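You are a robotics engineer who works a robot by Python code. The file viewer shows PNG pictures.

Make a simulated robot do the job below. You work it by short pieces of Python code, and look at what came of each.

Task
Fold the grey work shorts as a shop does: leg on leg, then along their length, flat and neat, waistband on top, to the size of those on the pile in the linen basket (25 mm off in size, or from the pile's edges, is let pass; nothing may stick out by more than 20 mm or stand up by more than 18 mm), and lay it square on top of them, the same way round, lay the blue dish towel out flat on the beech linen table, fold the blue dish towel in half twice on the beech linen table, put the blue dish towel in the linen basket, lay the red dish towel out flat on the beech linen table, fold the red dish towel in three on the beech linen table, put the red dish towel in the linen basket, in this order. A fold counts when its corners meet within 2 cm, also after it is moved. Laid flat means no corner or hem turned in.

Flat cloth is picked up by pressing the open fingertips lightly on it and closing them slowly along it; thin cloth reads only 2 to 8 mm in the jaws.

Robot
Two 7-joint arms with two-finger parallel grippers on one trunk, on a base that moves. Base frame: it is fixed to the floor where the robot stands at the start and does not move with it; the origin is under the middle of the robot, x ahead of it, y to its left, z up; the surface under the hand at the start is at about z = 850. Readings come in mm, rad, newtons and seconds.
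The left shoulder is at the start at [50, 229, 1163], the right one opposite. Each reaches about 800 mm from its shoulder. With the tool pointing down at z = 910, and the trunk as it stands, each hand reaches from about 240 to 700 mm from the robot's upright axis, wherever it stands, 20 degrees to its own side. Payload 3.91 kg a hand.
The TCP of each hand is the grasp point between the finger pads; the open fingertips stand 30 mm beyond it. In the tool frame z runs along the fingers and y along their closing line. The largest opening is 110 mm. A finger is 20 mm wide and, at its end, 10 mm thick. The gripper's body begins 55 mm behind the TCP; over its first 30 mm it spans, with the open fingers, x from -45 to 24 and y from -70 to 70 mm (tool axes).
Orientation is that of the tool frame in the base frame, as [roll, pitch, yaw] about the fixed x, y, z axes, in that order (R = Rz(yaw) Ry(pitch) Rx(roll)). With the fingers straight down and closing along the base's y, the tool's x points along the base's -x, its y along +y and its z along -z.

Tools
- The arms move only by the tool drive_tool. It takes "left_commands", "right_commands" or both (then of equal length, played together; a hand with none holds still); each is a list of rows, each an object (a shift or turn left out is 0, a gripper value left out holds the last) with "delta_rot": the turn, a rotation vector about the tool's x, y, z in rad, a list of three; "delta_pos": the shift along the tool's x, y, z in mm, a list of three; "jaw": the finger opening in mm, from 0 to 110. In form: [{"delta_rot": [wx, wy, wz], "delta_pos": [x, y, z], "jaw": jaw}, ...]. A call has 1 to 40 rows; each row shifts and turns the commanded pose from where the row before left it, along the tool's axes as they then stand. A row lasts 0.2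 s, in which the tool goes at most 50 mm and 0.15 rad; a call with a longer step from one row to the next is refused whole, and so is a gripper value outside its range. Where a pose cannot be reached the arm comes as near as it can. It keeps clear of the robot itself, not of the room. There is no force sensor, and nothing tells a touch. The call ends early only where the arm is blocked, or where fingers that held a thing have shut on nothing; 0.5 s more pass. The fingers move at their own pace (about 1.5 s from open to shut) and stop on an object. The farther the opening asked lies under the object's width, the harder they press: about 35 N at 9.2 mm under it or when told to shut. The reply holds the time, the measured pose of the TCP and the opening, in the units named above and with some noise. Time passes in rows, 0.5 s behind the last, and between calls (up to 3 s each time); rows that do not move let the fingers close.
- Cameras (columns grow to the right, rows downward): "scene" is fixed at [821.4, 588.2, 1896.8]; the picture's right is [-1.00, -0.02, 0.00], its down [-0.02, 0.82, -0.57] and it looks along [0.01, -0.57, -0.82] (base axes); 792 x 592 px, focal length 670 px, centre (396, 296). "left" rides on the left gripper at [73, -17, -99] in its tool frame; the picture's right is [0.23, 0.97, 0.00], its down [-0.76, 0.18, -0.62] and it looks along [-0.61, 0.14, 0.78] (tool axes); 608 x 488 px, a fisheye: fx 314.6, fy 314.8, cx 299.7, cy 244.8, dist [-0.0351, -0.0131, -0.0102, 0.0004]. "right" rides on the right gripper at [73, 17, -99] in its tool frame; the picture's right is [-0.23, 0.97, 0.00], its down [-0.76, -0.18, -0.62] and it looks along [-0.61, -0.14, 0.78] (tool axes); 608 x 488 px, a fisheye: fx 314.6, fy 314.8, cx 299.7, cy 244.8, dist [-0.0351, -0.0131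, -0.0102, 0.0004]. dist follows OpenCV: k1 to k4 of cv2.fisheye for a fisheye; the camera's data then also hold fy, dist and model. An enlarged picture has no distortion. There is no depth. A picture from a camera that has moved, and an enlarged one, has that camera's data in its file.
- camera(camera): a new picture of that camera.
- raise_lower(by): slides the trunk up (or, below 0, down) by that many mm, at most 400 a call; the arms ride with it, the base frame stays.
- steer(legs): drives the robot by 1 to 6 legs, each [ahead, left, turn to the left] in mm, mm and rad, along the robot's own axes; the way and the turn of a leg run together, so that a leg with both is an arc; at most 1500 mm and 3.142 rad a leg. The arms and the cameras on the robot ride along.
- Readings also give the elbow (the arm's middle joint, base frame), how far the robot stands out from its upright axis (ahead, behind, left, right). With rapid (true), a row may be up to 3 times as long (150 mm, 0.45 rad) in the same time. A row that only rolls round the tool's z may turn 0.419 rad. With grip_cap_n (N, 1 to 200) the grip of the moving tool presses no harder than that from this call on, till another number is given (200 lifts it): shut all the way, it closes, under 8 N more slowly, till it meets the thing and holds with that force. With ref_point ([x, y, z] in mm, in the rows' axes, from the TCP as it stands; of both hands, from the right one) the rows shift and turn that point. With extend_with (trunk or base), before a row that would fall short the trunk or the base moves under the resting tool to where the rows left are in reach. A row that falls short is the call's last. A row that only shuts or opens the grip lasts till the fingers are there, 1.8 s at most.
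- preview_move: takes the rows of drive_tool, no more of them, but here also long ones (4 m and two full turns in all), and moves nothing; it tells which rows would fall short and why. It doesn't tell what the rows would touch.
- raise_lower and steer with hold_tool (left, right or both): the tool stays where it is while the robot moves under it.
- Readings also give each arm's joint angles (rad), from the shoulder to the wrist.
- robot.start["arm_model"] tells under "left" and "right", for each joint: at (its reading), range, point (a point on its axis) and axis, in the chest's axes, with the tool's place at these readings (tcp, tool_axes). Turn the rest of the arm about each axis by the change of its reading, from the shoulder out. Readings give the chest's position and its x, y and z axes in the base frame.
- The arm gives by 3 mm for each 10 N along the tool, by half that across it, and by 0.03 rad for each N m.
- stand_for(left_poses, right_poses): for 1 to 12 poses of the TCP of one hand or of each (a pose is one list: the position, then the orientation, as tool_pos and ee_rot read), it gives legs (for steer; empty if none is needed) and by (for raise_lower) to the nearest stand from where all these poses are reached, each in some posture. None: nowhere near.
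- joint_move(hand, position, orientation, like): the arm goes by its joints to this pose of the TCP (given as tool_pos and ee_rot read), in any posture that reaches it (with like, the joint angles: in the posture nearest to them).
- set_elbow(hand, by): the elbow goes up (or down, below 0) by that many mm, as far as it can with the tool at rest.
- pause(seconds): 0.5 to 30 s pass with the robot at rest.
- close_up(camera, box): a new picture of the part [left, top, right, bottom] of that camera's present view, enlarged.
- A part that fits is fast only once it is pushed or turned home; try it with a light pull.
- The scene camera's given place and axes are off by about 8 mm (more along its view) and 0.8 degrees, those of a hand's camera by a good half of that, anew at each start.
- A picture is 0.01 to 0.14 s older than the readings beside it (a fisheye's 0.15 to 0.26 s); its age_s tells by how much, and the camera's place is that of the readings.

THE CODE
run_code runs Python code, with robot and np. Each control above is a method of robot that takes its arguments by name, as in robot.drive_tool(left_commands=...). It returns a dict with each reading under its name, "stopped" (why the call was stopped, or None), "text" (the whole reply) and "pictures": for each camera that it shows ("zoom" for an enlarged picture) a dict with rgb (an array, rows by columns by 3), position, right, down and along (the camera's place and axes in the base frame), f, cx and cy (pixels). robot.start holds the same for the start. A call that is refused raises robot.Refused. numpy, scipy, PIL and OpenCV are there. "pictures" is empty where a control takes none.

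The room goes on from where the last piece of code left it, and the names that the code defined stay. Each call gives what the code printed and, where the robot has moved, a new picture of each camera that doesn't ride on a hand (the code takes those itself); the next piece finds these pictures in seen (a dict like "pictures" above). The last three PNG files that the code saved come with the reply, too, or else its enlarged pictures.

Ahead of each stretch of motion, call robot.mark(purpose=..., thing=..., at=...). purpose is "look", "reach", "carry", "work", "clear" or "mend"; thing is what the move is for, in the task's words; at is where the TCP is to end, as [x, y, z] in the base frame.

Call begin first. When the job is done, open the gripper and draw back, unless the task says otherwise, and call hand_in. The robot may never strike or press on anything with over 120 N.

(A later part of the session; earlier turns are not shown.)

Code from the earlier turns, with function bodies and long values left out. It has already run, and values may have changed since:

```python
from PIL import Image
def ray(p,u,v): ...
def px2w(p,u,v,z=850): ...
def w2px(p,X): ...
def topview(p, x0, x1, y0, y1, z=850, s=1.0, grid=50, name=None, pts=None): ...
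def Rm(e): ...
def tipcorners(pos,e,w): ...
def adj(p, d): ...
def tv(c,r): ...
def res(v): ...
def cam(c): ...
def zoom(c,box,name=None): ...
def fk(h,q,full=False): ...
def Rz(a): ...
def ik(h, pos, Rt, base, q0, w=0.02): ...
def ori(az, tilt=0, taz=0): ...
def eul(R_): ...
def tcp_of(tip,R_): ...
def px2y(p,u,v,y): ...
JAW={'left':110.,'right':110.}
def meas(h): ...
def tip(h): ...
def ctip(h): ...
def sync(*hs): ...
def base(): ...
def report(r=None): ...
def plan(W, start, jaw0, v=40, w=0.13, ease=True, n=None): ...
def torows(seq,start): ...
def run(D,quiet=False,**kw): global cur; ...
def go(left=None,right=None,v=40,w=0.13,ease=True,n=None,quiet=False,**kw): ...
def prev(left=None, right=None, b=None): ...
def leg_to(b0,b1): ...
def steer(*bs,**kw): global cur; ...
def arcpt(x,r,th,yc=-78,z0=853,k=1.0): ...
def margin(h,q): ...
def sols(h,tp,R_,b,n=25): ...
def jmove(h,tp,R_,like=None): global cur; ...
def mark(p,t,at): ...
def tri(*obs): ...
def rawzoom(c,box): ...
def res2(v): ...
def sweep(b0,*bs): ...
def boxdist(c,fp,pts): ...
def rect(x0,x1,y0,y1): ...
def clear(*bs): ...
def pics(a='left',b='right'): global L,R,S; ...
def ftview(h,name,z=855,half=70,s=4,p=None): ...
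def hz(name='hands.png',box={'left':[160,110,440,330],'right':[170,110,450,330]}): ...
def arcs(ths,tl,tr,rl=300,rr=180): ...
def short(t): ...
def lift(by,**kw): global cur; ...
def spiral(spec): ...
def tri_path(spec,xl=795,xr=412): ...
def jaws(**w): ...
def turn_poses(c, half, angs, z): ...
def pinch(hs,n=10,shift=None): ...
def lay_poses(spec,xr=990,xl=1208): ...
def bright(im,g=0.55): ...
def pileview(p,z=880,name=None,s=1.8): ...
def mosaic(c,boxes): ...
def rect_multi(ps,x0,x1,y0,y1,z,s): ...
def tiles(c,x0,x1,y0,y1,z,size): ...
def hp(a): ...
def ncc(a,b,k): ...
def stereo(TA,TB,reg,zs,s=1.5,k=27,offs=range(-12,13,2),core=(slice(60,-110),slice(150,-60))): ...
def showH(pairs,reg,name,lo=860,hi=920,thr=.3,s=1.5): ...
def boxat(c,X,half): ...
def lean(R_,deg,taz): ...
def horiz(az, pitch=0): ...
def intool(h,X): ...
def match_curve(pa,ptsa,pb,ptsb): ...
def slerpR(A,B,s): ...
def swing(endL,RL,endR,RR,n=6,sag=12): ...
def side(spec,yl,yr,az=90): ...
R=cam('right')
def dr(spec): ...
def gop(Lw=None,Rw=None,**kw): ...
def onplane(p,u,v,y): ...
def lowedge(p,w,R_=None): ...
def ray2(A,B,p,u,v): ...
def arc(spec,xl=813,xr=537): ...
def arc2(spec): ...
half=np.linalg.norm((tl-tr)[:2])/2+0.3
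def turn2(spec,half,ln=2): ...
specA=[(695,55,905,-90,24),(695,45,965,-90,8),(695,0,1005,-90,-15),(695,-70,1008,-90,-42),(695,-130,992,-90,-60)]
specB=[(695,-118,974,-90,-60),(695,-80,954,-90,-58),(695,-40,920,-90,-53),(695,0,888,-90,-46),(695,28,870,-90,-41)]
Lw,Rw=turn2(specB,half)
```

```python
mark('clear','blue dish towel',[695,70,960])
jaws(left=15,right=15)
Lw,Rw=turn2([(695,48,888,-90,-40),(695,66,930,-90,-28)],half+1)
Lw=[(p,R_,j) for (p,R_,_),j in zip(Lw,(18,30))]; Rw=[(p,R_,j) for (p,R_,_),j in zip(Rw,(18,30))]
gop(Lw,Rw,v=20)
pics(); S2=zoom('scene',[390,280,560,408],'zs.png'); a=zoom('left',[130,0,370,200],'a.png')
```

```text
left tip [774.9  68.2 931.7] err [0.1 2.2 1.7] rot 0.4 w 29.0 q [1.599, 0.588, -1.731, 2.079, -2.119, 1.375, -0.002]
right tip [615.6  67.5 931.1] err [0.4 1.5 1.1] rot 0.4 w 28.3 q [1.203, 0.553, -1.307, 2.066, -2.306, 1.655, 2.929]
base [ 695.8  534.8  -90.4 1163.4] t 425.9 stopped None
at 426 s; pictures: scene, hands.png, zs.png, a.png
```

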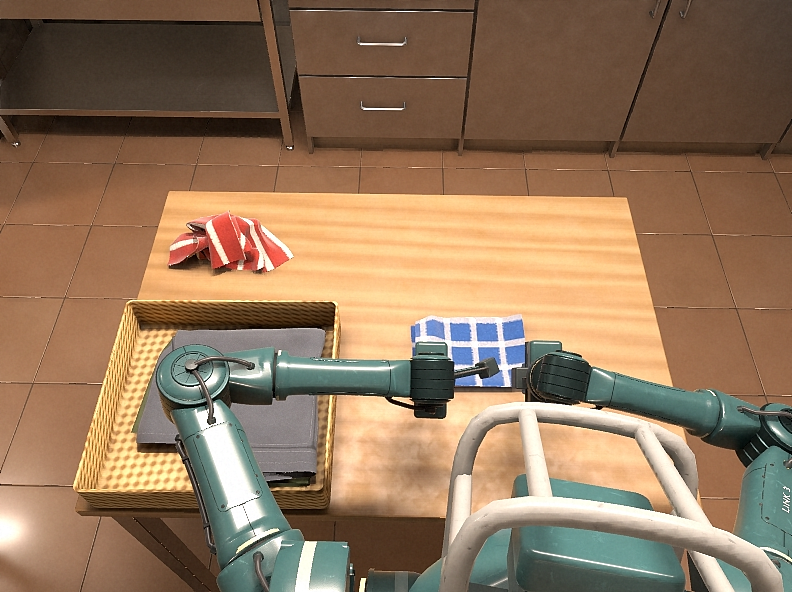

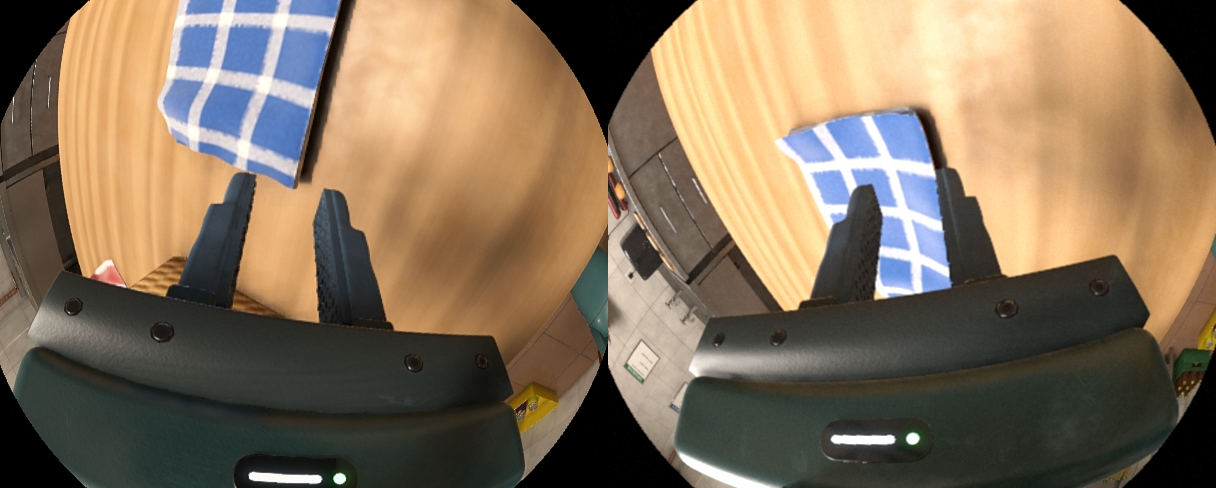

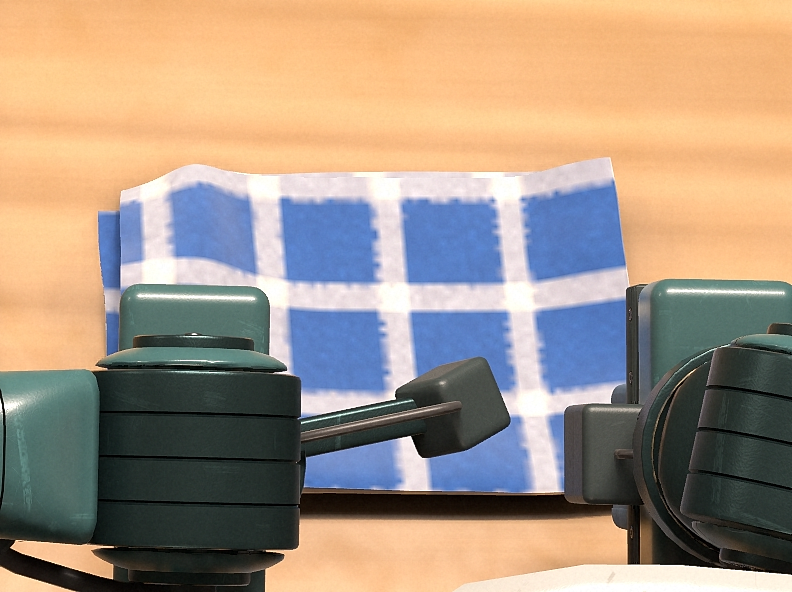

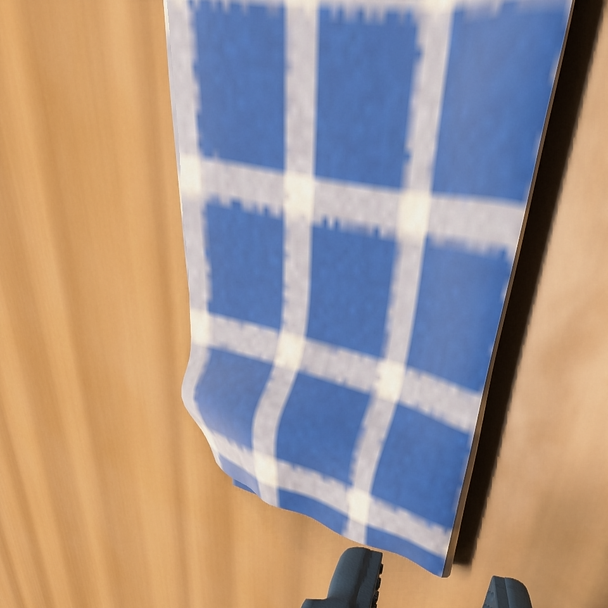

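```python
sync()
mark('work','blue dish towel',[763,-85,888])
Lw=[([775,0,935],lean(ori(60),15,-90),15),([765,-70,915],lean(ori(125),8,-90),0),([763,-80,895],lean(ori(132),5,-90),0)]
gop(Lw,None,v=36,w=0.145)
L=cam('left'); ZL=zoom('left',[200,60,400,240],'a.png'); Image.fromarray(L['rgb']).save('b.png')
```

```text
left tip [763.9 -79.8 894.7] err [ 0.9  0.2 -0.3] rot 0.3 w 0.0 q [1.428, 0.147, -1.442, 0.878, -1.81, 1.499, 1.468]
right tip [615.6  67.6 931.1] err [ 0.   0.1 -0. ] rot 0.1 w 28.3 q [1.208, 0.553, -1.304, 2.068, -2.3, 1.658, 2.93]
base [ 695.9  534.8  -90.4 1161. ] t 430.0 stopped None
at 430 s; pictures: scene, a.png, b.png
```

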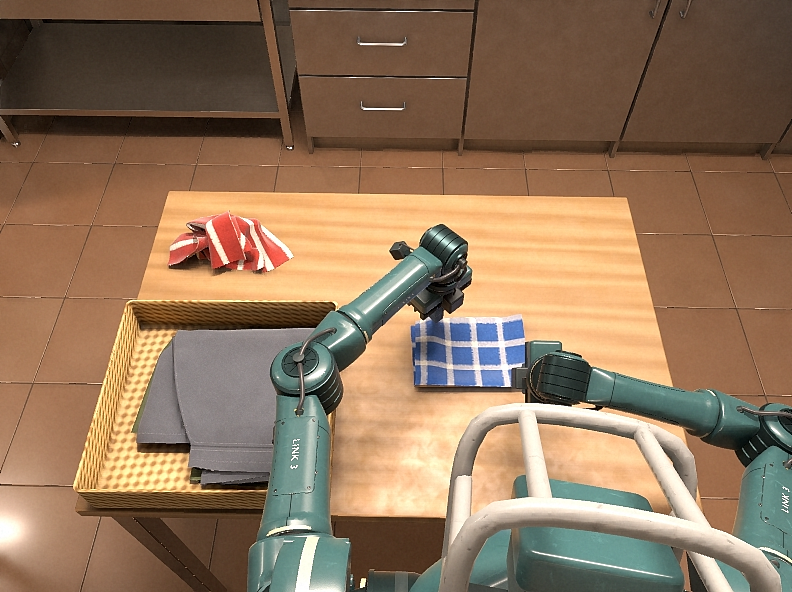

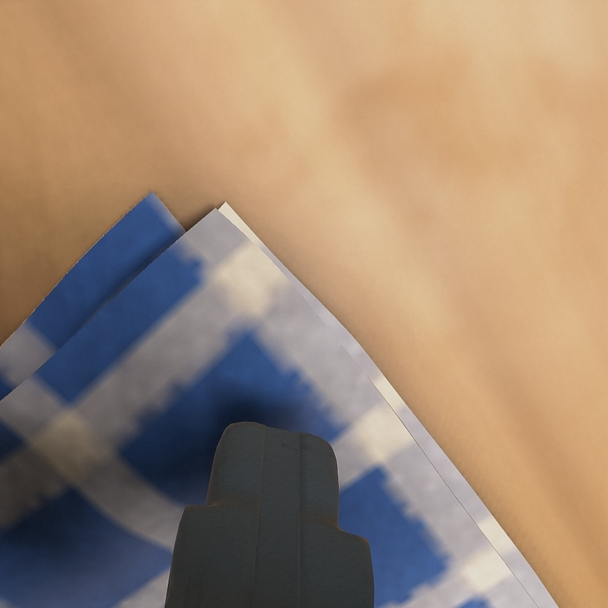

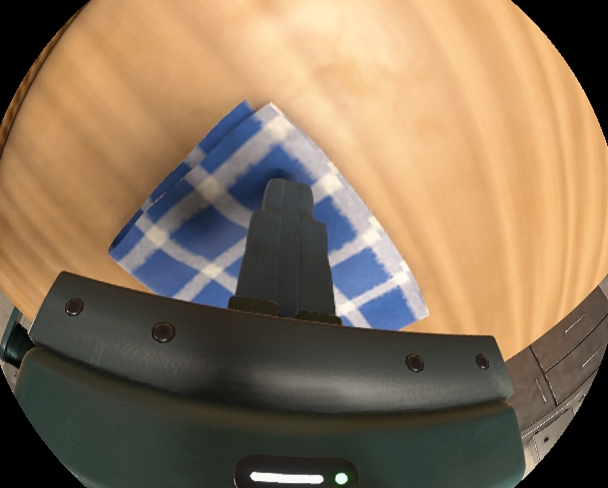

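```python
topview(cam('scene'),560,840,-140,80,z=860,s=3,grid=20,name='top.png')
Lw=[([760,-82,885],lean(ori(132),3,-90),0),([760,-84,872],ori(132),0),([764,-85,856],ori(132),0)]
Rw=[([607,-10,915],lean(ori(2),10,-90),60),([603,-48,890],ori(2),66),([603,-48,855.5],ori(2),66)]
gop(Lw,Rw,v=20,w=0.13)
ZL=zoom('left',[200,60,400,240],'a.png'); ZR=zoom('right',[150,60,450,280],'b.png')
```

```text
left tip [764.2 -85.7 858.7] err [ 0.2 -0.7  2.7] rot 0.5 w 0.0 q [1.386, 0.005, -1.445, 0.557, -1.78, 1.478, 1.293]
right tip [603.4 -48.4 858.9] err [ 0.4 -0.4  3.4] rot 0.6 w 66.2 q [1.276, 0.209, -1.283, 0.977, -1.934, 1.58, 2.248]
base [ 695.7  535.9  -90.4 1163.8] t 432.5 stopped None
at 433 s; pictures: scene, top.png, a.png, b.png
```

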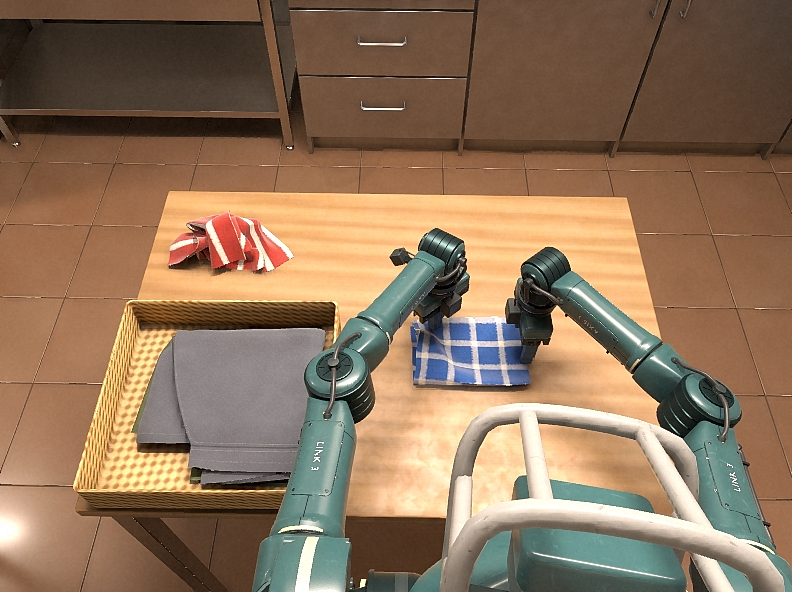

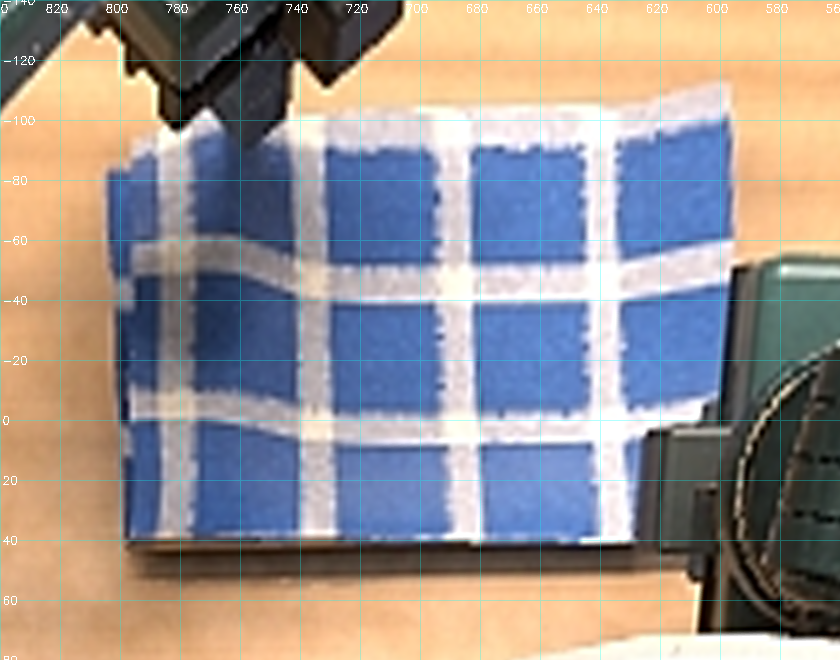

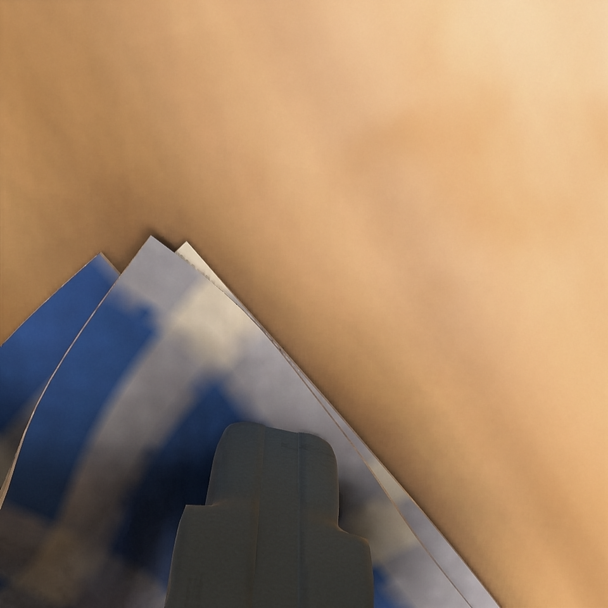

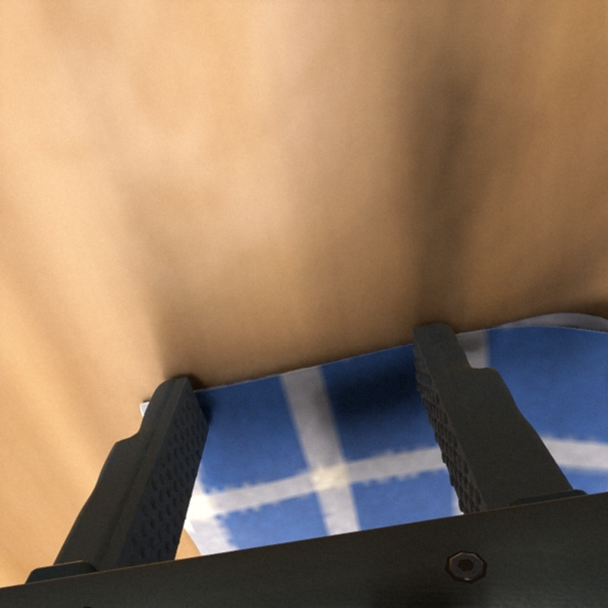

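```python
mark('clear','blue dish towel',[690,-50,945])
gop([([764,-80,905],lean(ori(132),4,-90),15)],[([606,-35,905],ori(2),60)],v=22)
ZL=zoom('left',[200,50,400,230],'a.png'); S=cam('scene'); topview(S,560,840,-140,80,z=858,s=3,grid=20,name='top.png');ZR=zoom('right',[150,60,450,280],'b.png')
```

```text
left tip [765.3 -80.9 905.2] err [ 1.3 -0.9  0.2] rot 0.5 w 15.2 q [1.445, 0.133, -1.44, 0.843, -1.792, 1.524, 1.445]
right tip [605.4 -35.3 905. ] err [-0.6 -0.3  0. ] rot 0.1 w 60.3 q [1.33, 0.251, -1.255, 1.103, -1.895, 1.684, 2.327]
base [ 695.8  534.6  -90.4 1163.7] t 433.8 stopped None
at 434 s; pictures: scene, a.png, top.png, b.png
```

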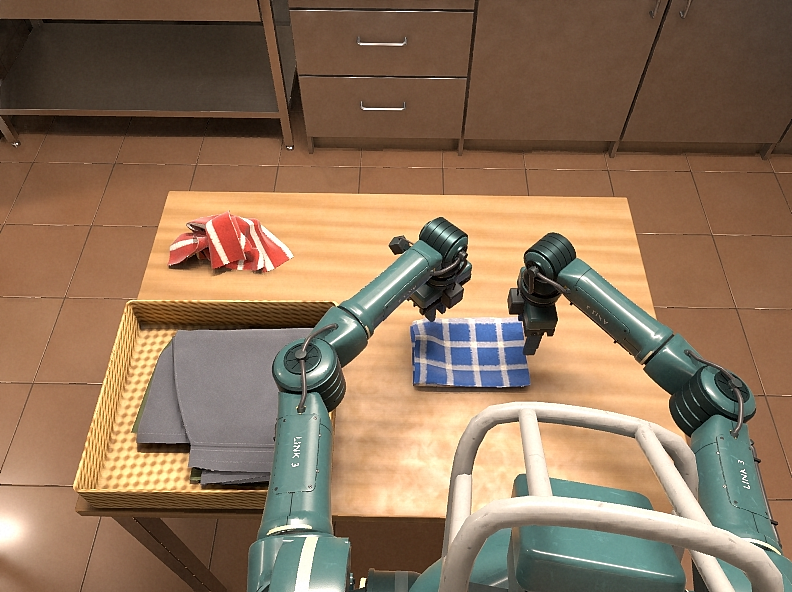

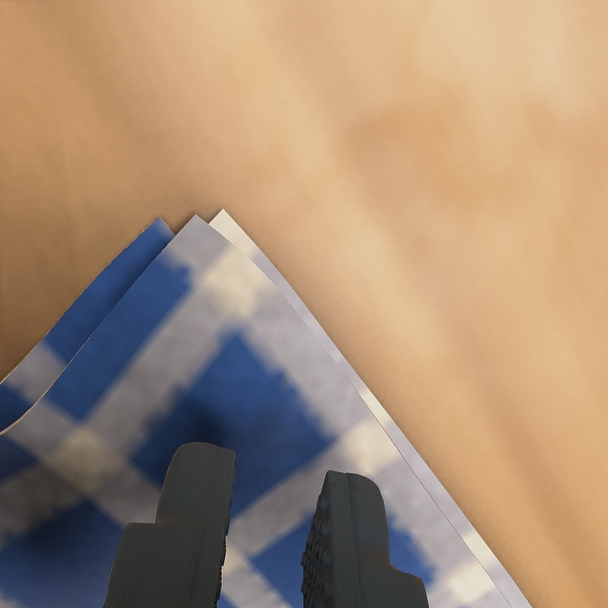

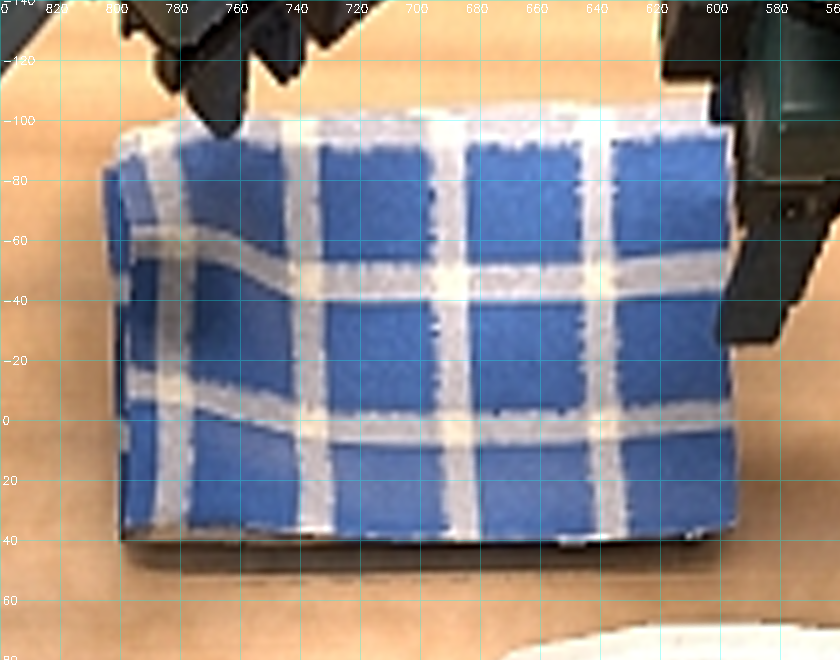

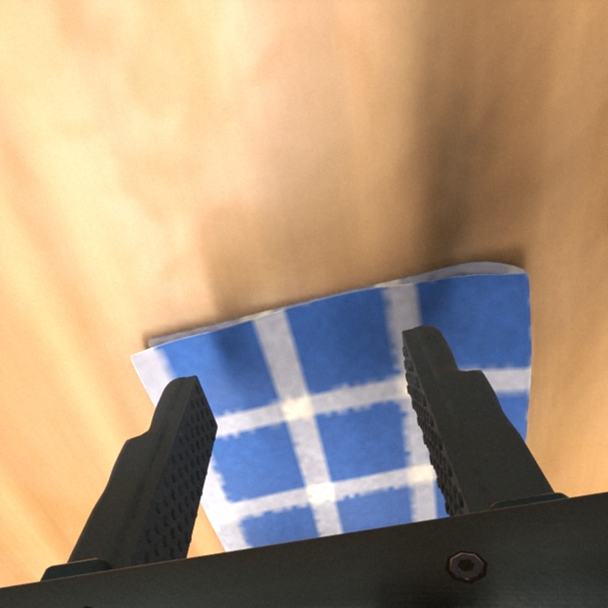

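```python
mark('reach','blue dish towel',[696,32,886])
def pair(spec,xl,xr,ln=2):
    Lw=[];Rw=[]
    for y,z,t,j in spec:
        Lw.append(([xl,y,z],lean(lean(ori(0),ln,180),t,90),j)); Rw.append(([xr,y,z],lean(lean(ori(0),ln,0),t,90),j))
    return Lw,Rw
Lw,Rw=pair([(30,910,-7,32),(32,888,-7,32)],777,616)
Lw=[([780,-30,925],lean(ori(66),5,-90),26)]+Lw; Rw=[([608,-5,912],lean(ori(1),4,-90),45)]+Rw
gop(Lw,Rw,v=30,w=0.145)
pics()
a=zoom('left',[190,60,390,260],None); b=zoom('right',[200,60,400,260],None)
Image.fromarray(np.hstack([a['rgb'],b['rgb']])).save('tt.png')
Image.fromarray(np.hstack([ftview('left',None,z=864,half=60,s=4,p=L),ftview('right',None,z=864,half=60,s=4,p=R)])).save('ft.png')
```

```text
left tip [777.3  31.9 887.7] err [ 0.3 -0.1 -0.3] rot 0.3 w 31.1 q [1.431, 0.48, -1.566, 1.614, -1.799, 1.438, -0.421]
right tip [616.1  31.4 887.9] err [ 0.1 -0.6 -0.1] rot 0.5 w 32.9 q [1.211, 0.424, -1.264, 1.588, -1.984, 1.635, 2.644]
base [ 695.9  534.9  -90.4 1163.8] t 438.0 stopped None
at 438 s; pictures: scene, hands.png, tt.png, ft.png
```

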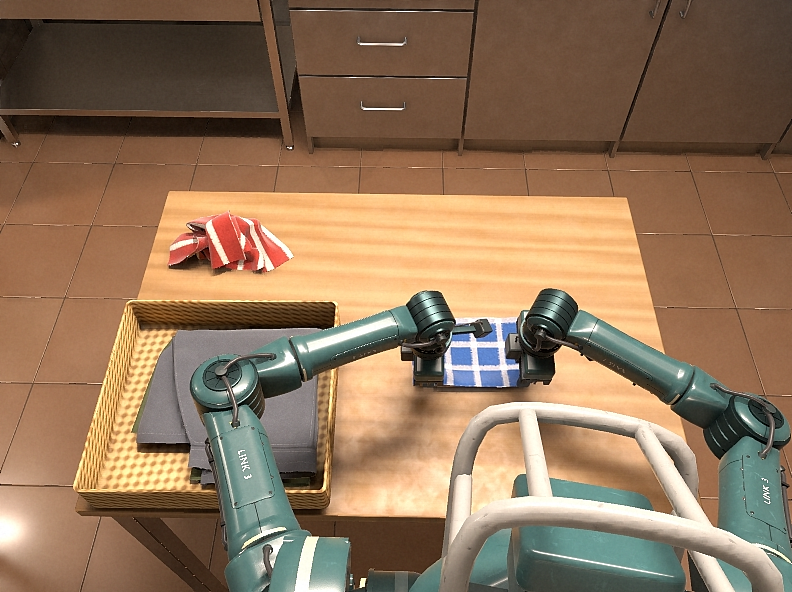

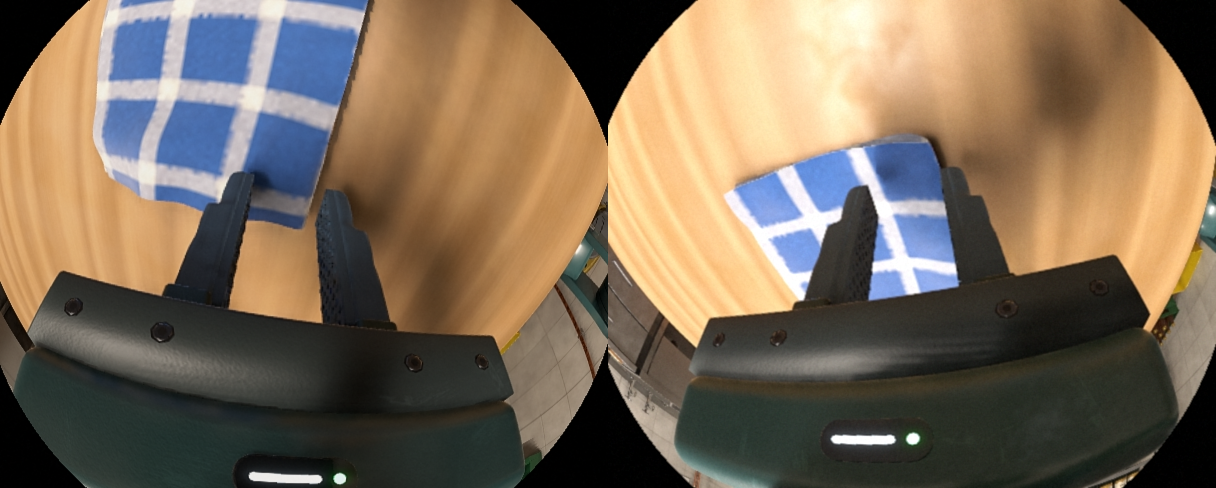

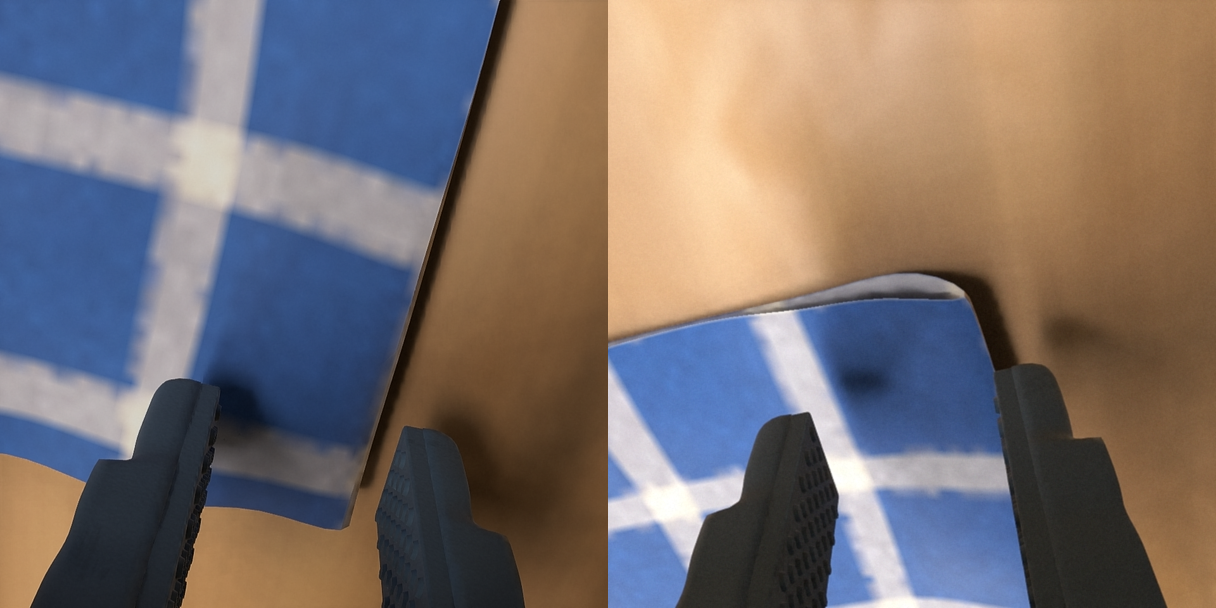

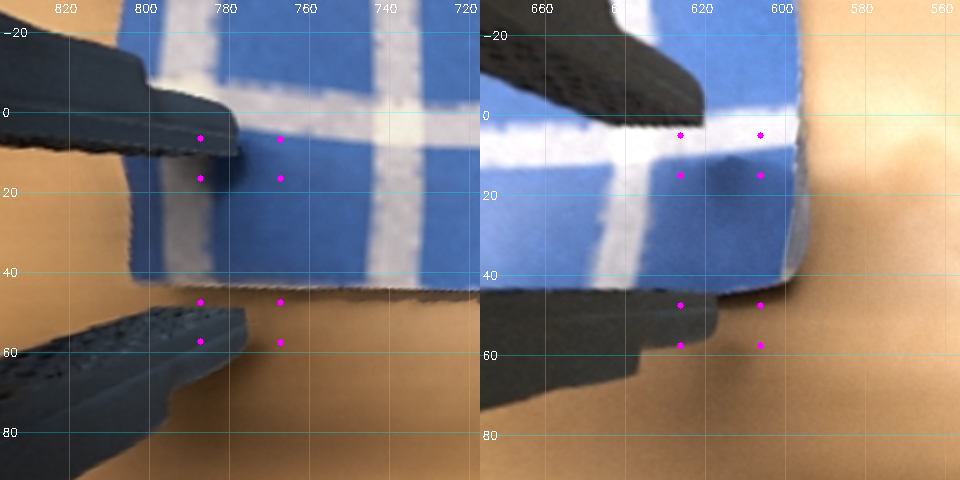

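```python
Lw,Rw=pair([(32,866,-7,32),(32,854.5,-7,32)],777,616)
gop(Lw,Rw,v=10)
ok=pinch(['left','right'],5,shift={'left':[0,-11,2.5],'right':[0,-11,2.5]})
if not ok: JAW['left']=JAW['right']=0.; jaws(left=0,right=0); report()
pics()
a=zoom('left',[190,60,390,260],None); b=zoom('right',[200,60,400,260],None)
Image.fromarray(np.hstack([a['rgb'],b['rgb']])).save('tt.png')
```

```text
left tip [777.3  31.7 856.2] err [ 0.3 -0.3  1.7] rot 0.4 w 31.3 q [1.379, 0.471, -1.593, 1.588, -1.848, 1.384, -0.422]
right tip [616.3  31.7 857. ] err [ 0.3 -0.3  2.5] rot 0.4 w 32.7 q [1.162, 0.421, -1.292, 1.564, -2.026, 1.578, 2.632]
base [ 695.7  535.7  -90.4 1164.1] t 439.4 stopped None
left tip [775.5  21.8 857.8] err [-1.5  0.8  0.8] rot 0.4 w 7.4 q [1.382, 0.457, -1.587, 1.546, -1.836, 1.377, -0.456]
right tip [617.7  21.7 857.3] err [1.7 0.7 0.3] rot 0.5 w 6.2 q [1.169, 0.408, -1.288, 1.525, -2.025, 1.562, 2.602]
base [ 695.7  535.5  -90.4 1163.8] t 440.9 stopped None
at 441 s; pictures: scene, hands.png, tt.png
```

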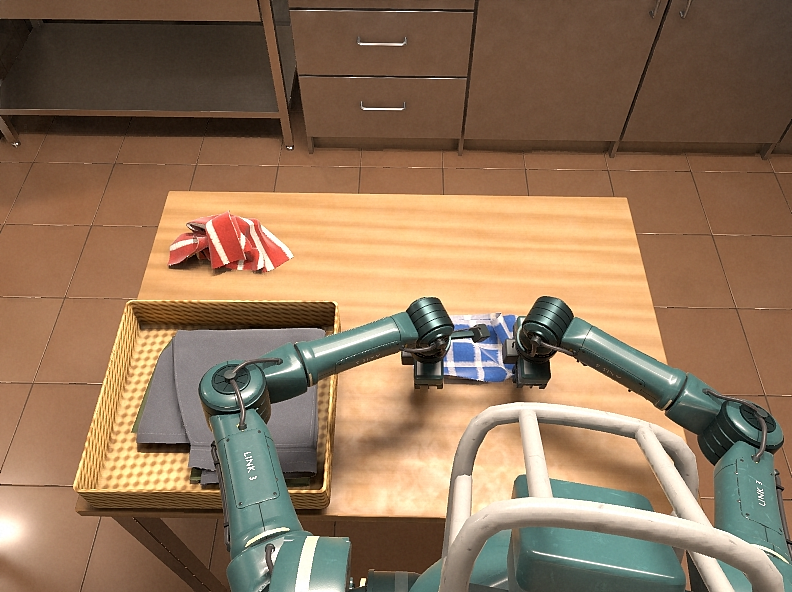

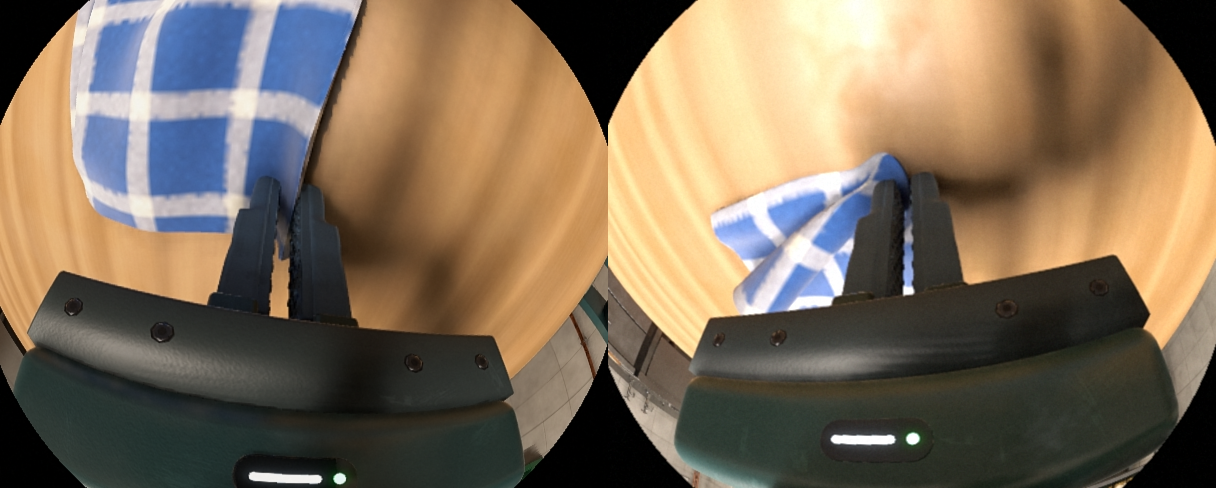

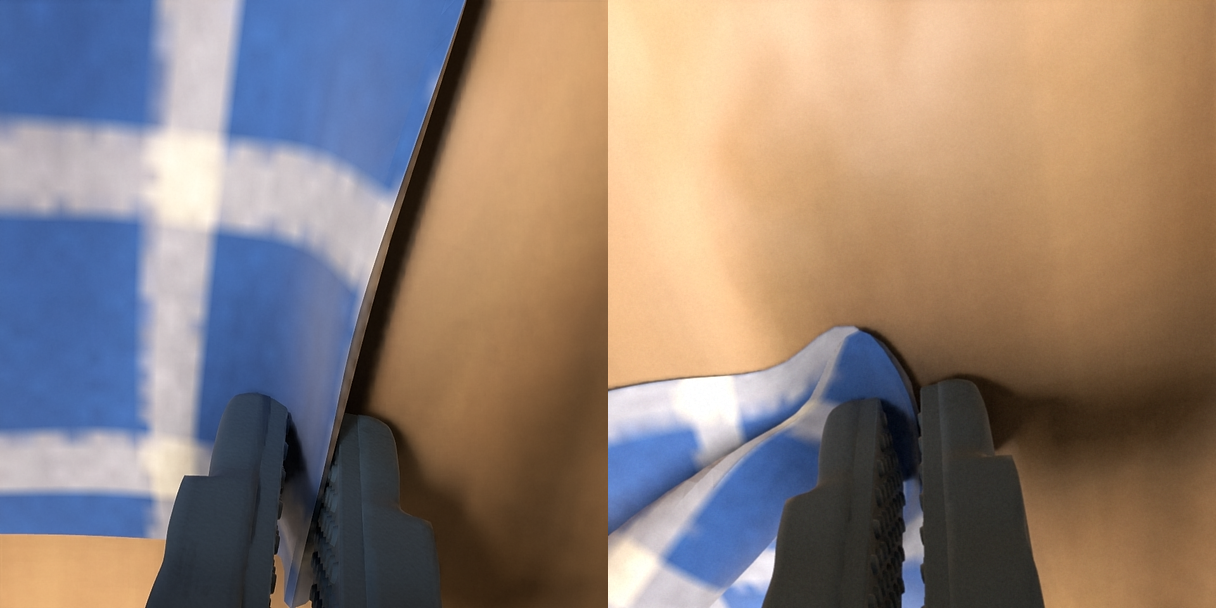

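```python
report(); S2=zoom('scene',[410,285,560,400],'zs.png'); b=zoom('right',[80,120,340,330],'b.png'); a=zoom('left',[50,0,330,260],'a.png')
```

```text
left tip [775.5  21.8 857.8] err [-1.5  0.8  0.8] rot 0.4 w 7.4 q [1.382, 0.457, -1.587, 1.546, -1.836, 1.377, -0.456]
right tip [617.7  21.7 857.3] err [1.7 0.7 0.3] rot 0.5 w 6.2 q [1.169, 0.408, -1.288, 1.525, -2.025, 1.562, 2.602]
base [ 695.7  535.5  -90.4 1163.8] t 440.9 stopped None
at 441 s; pictures: zs.png, b.png, a.png
```

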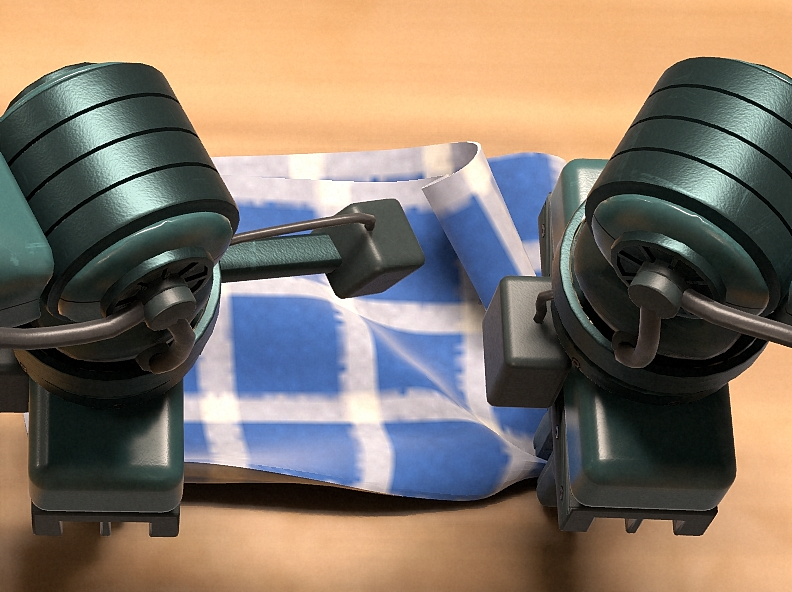

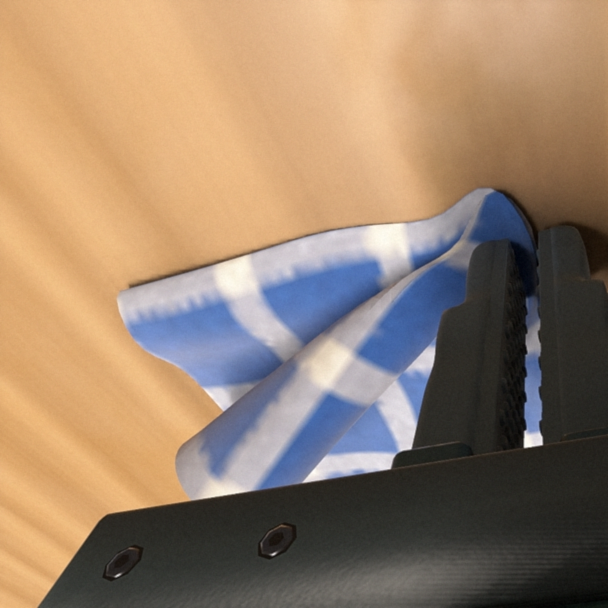

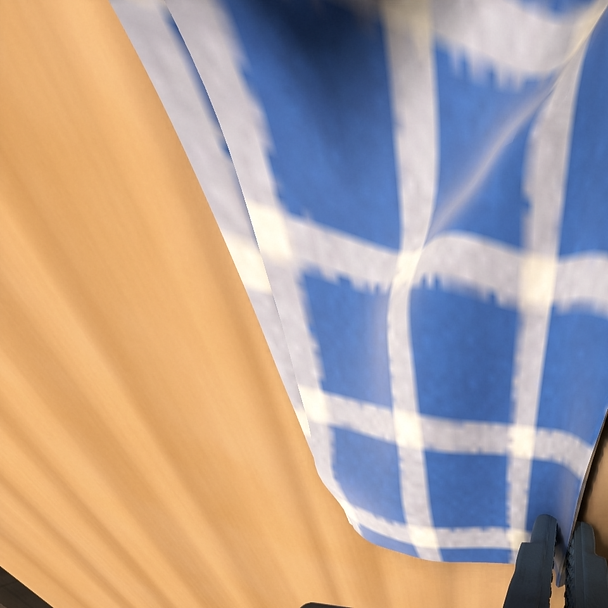

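```python
mark('mend','blue dish towel',[616,34,910])
_,Rw=pair([(27,859,-7,16),(33,862,-7,32),(36,885,-7,36)],777,616)
gop(None,Rw,n=5,ease=False)
pics(); S2=zoom('scene',[410,285,560,400],'zs.png'); b=zoom('right',[80,90,370,330],'b.png')
```

```text
left tip [776.6  21.2 857.4] err [-0.4  0.2  0.4] rot 0.3 w 7.4 q [1.382, 0.457, -1.588, 1.545, -1.838, 1.381, -0.456]
right tip [616.1  36.6 884.3] err [ 0.1  0.6 -0.7] rot 0.4 w 36.3 q [1.199, 0.433, -1.264, 1.611, -1.993, 1.635, 2.658]
base [ 695.7  535.2  -90.4 1163.8] t 442.5 stopped None
at 443 s; pictures: scene, hands.png, zs.png, b.png
```

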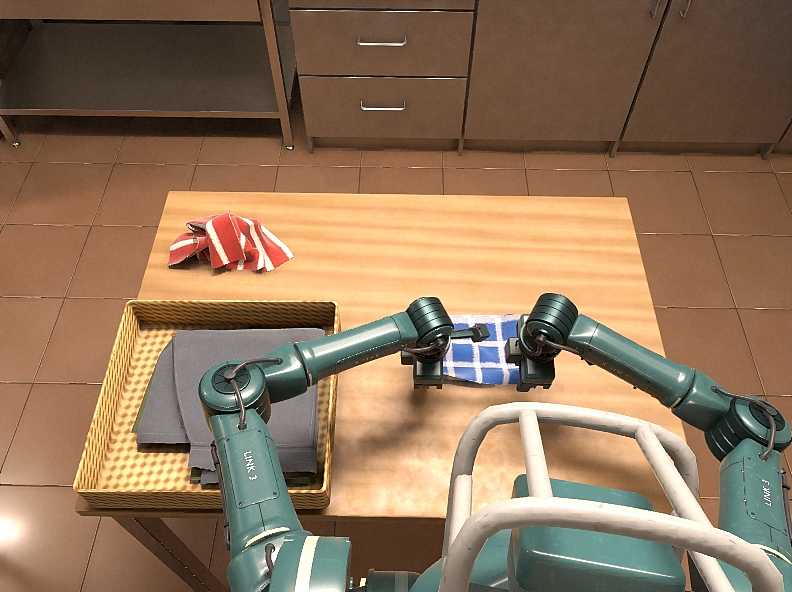

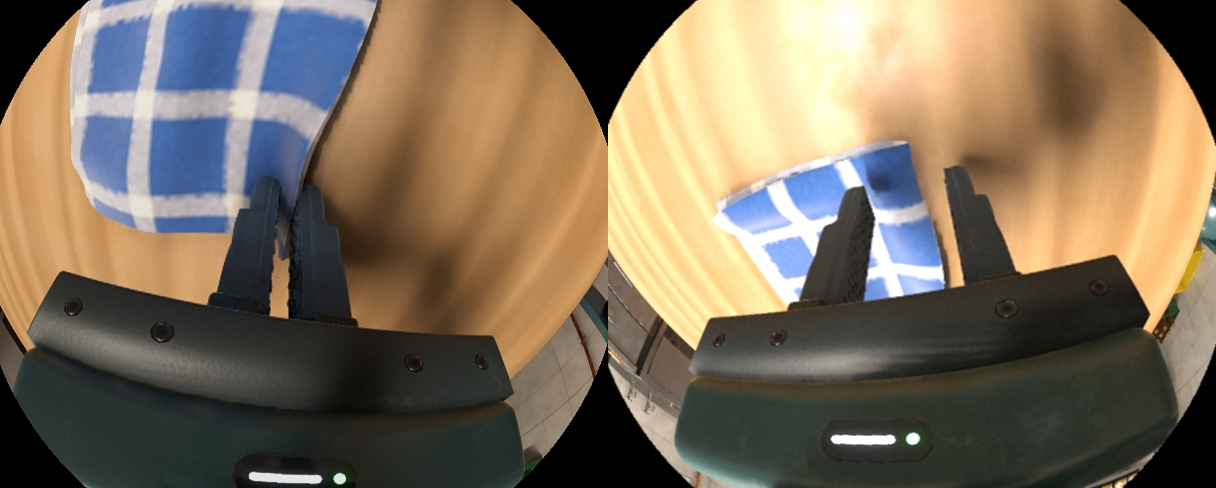

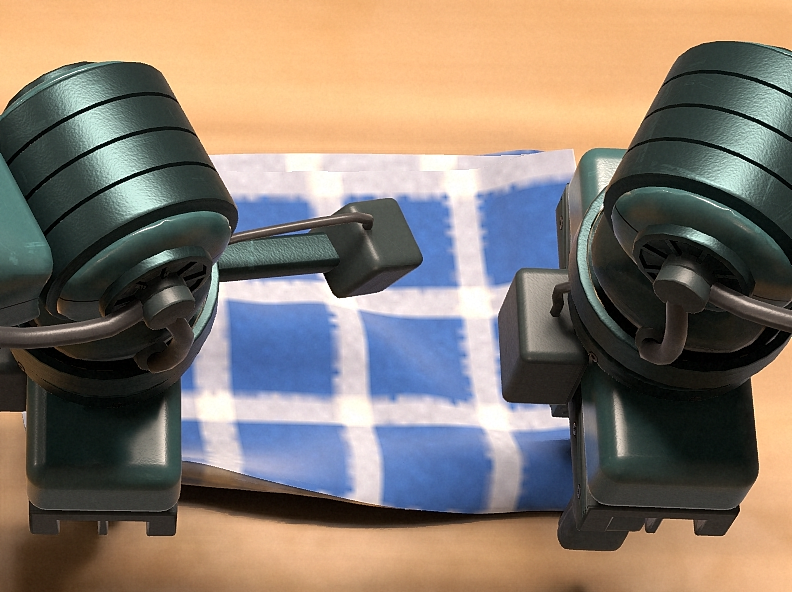

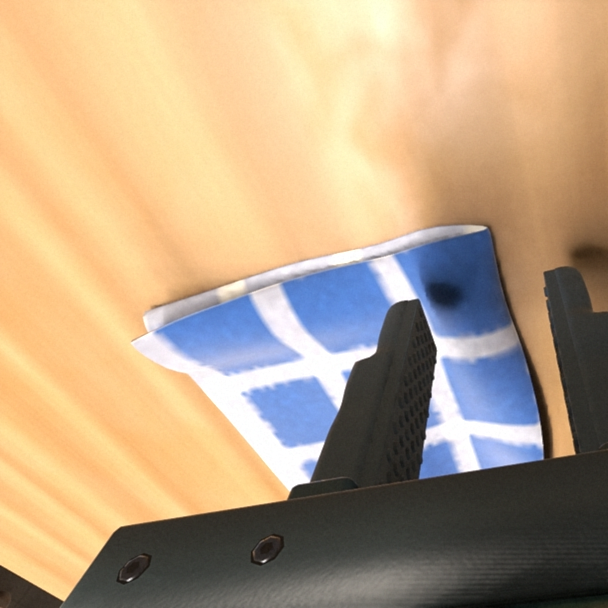

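```python
topview(R,580,740,-40,70,z=860,s=5,grid=10,name='ft.png');
```

```text
at 443 s; pictures: ft.png
```

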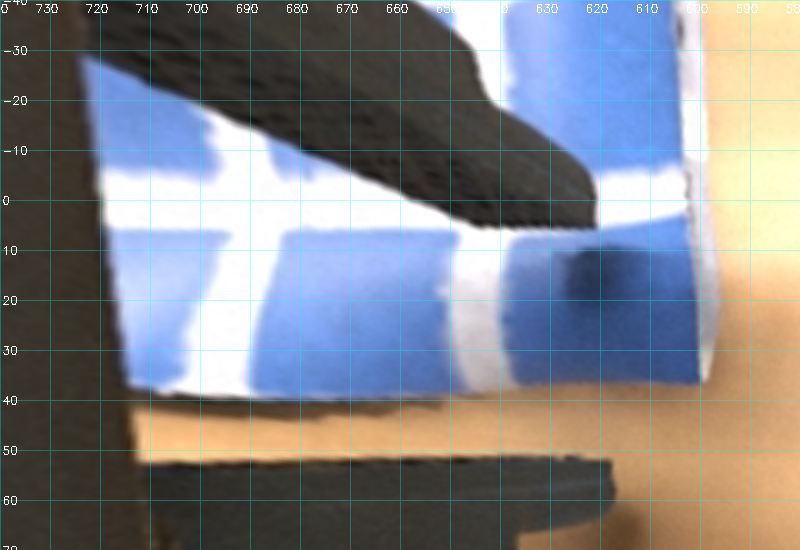

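```python
mark('reach','blue dish towel',[622,0,1030])
Lw=[([777,10,900],lean(lean(ori(0),2,180),-5,90),0),([777,-15,965],lean(ori(0),2,180),0),([777,-25,1015],lean(ori(0),2,180),0)]
Rw=[([606,30,935],lean(ori(0),2,0),36),([600,0,1000],lean(ori(0),2,0),36),([600,-20,1045],lean(ori(0),2,0),36)]
gop(Lw,Rw,v=20)
pics(); S2=zoom('scene',[390,240,580,385],'zs.png')
```

```text
left tip [ 776.7  -25.  1015.3] err [-0.3  0.   0.3] rot 0.6 w 4.1 q [1.642, 0.304, -1.447, 1.164, -1.552, 1.709, -0.698]
right tip [ 599.8  -20.6 1045.1] err [-0.2 -0.6  0.1] rot 0.4 w 36.3 q [1.637, 0.309, -1.33, 1.161, -1.595, 1.808, 2.429]
base [ 695.5  534.8  -90.4 1162.6] t 445.1 stopped None
at 446 s; pictures: scene, hands.png, zs.png
```

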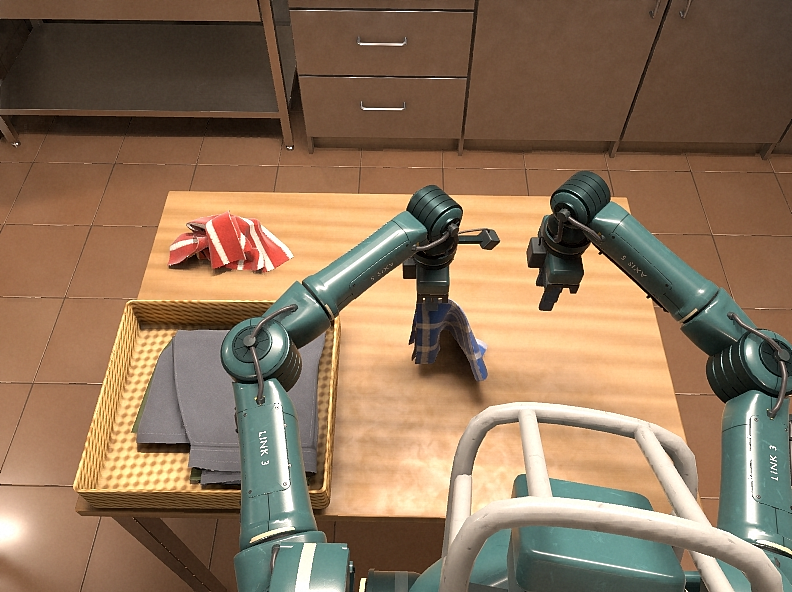

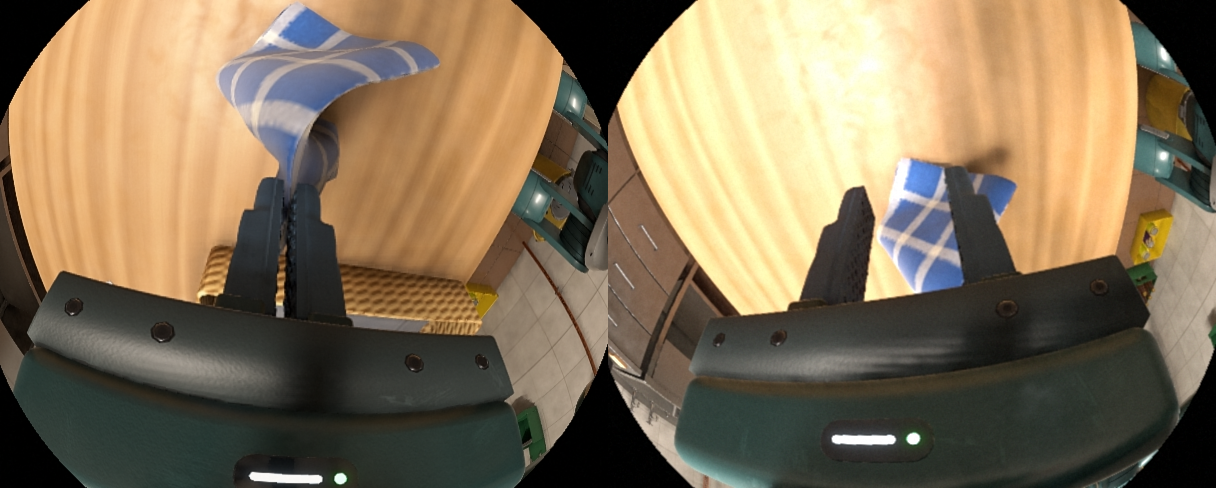

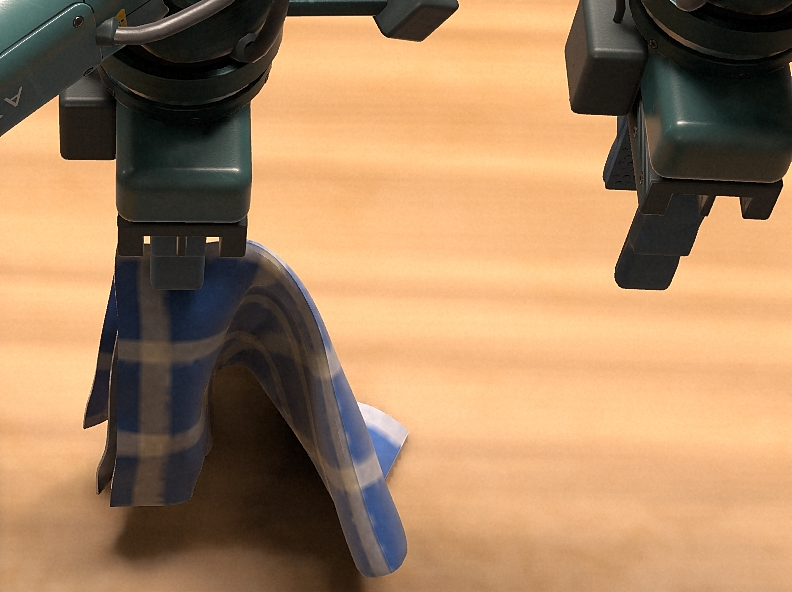

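```python
ZL=zoom('left',[210,0,450,200],'a.png'); ZR=zoom('right',[260,140,420,300],'b.png')
```

```text
at 446 s; pictures: a.png, b.png
```

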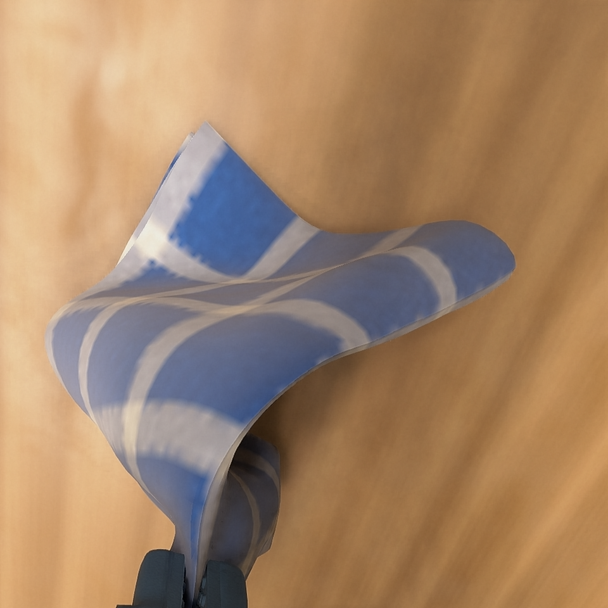

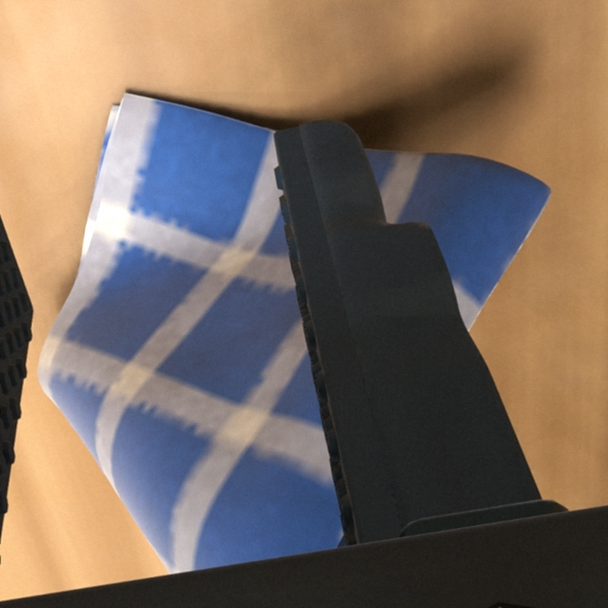

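```python
Pc=tri((ZL,515,265),(ZR,551,190));P1=tri((ZL,449,307),(ZR,472,315));P2=tri((ZL,410,227),(ZR,408,152));P3=tri((ZL,208,124),(ZR,126,93))
print(Pc,P1,P2,P3,sep='\n')
print(tri((ZL,515,265),(S2,385,572)),tri((ZL,449,307),(S2,357,478)),tri((ZL,358,347),(S2,322,362)))
```

```text
(array([685.4,  64.4, 923.4]), array([1.3, 1.3]))
(array([701.3,  38.6, 948.5]), array([0.8, 0.8]))
(array([681.2,  33.4, 897.7]), array([0.9, 0.9]))
(array([665.4, -43.2, 856.1]), array([0.7, 0.7]))
(array([685.8,  63. , 923.2]), array([0.6, 0.6])) (array([700.2,  36.4, 952.5]), array([1.1, 1.1])) (array([714.8,   4.5, 988.5]), array([0., 0.]))
at 446 s; pictures: none, as the robot has not moved
```

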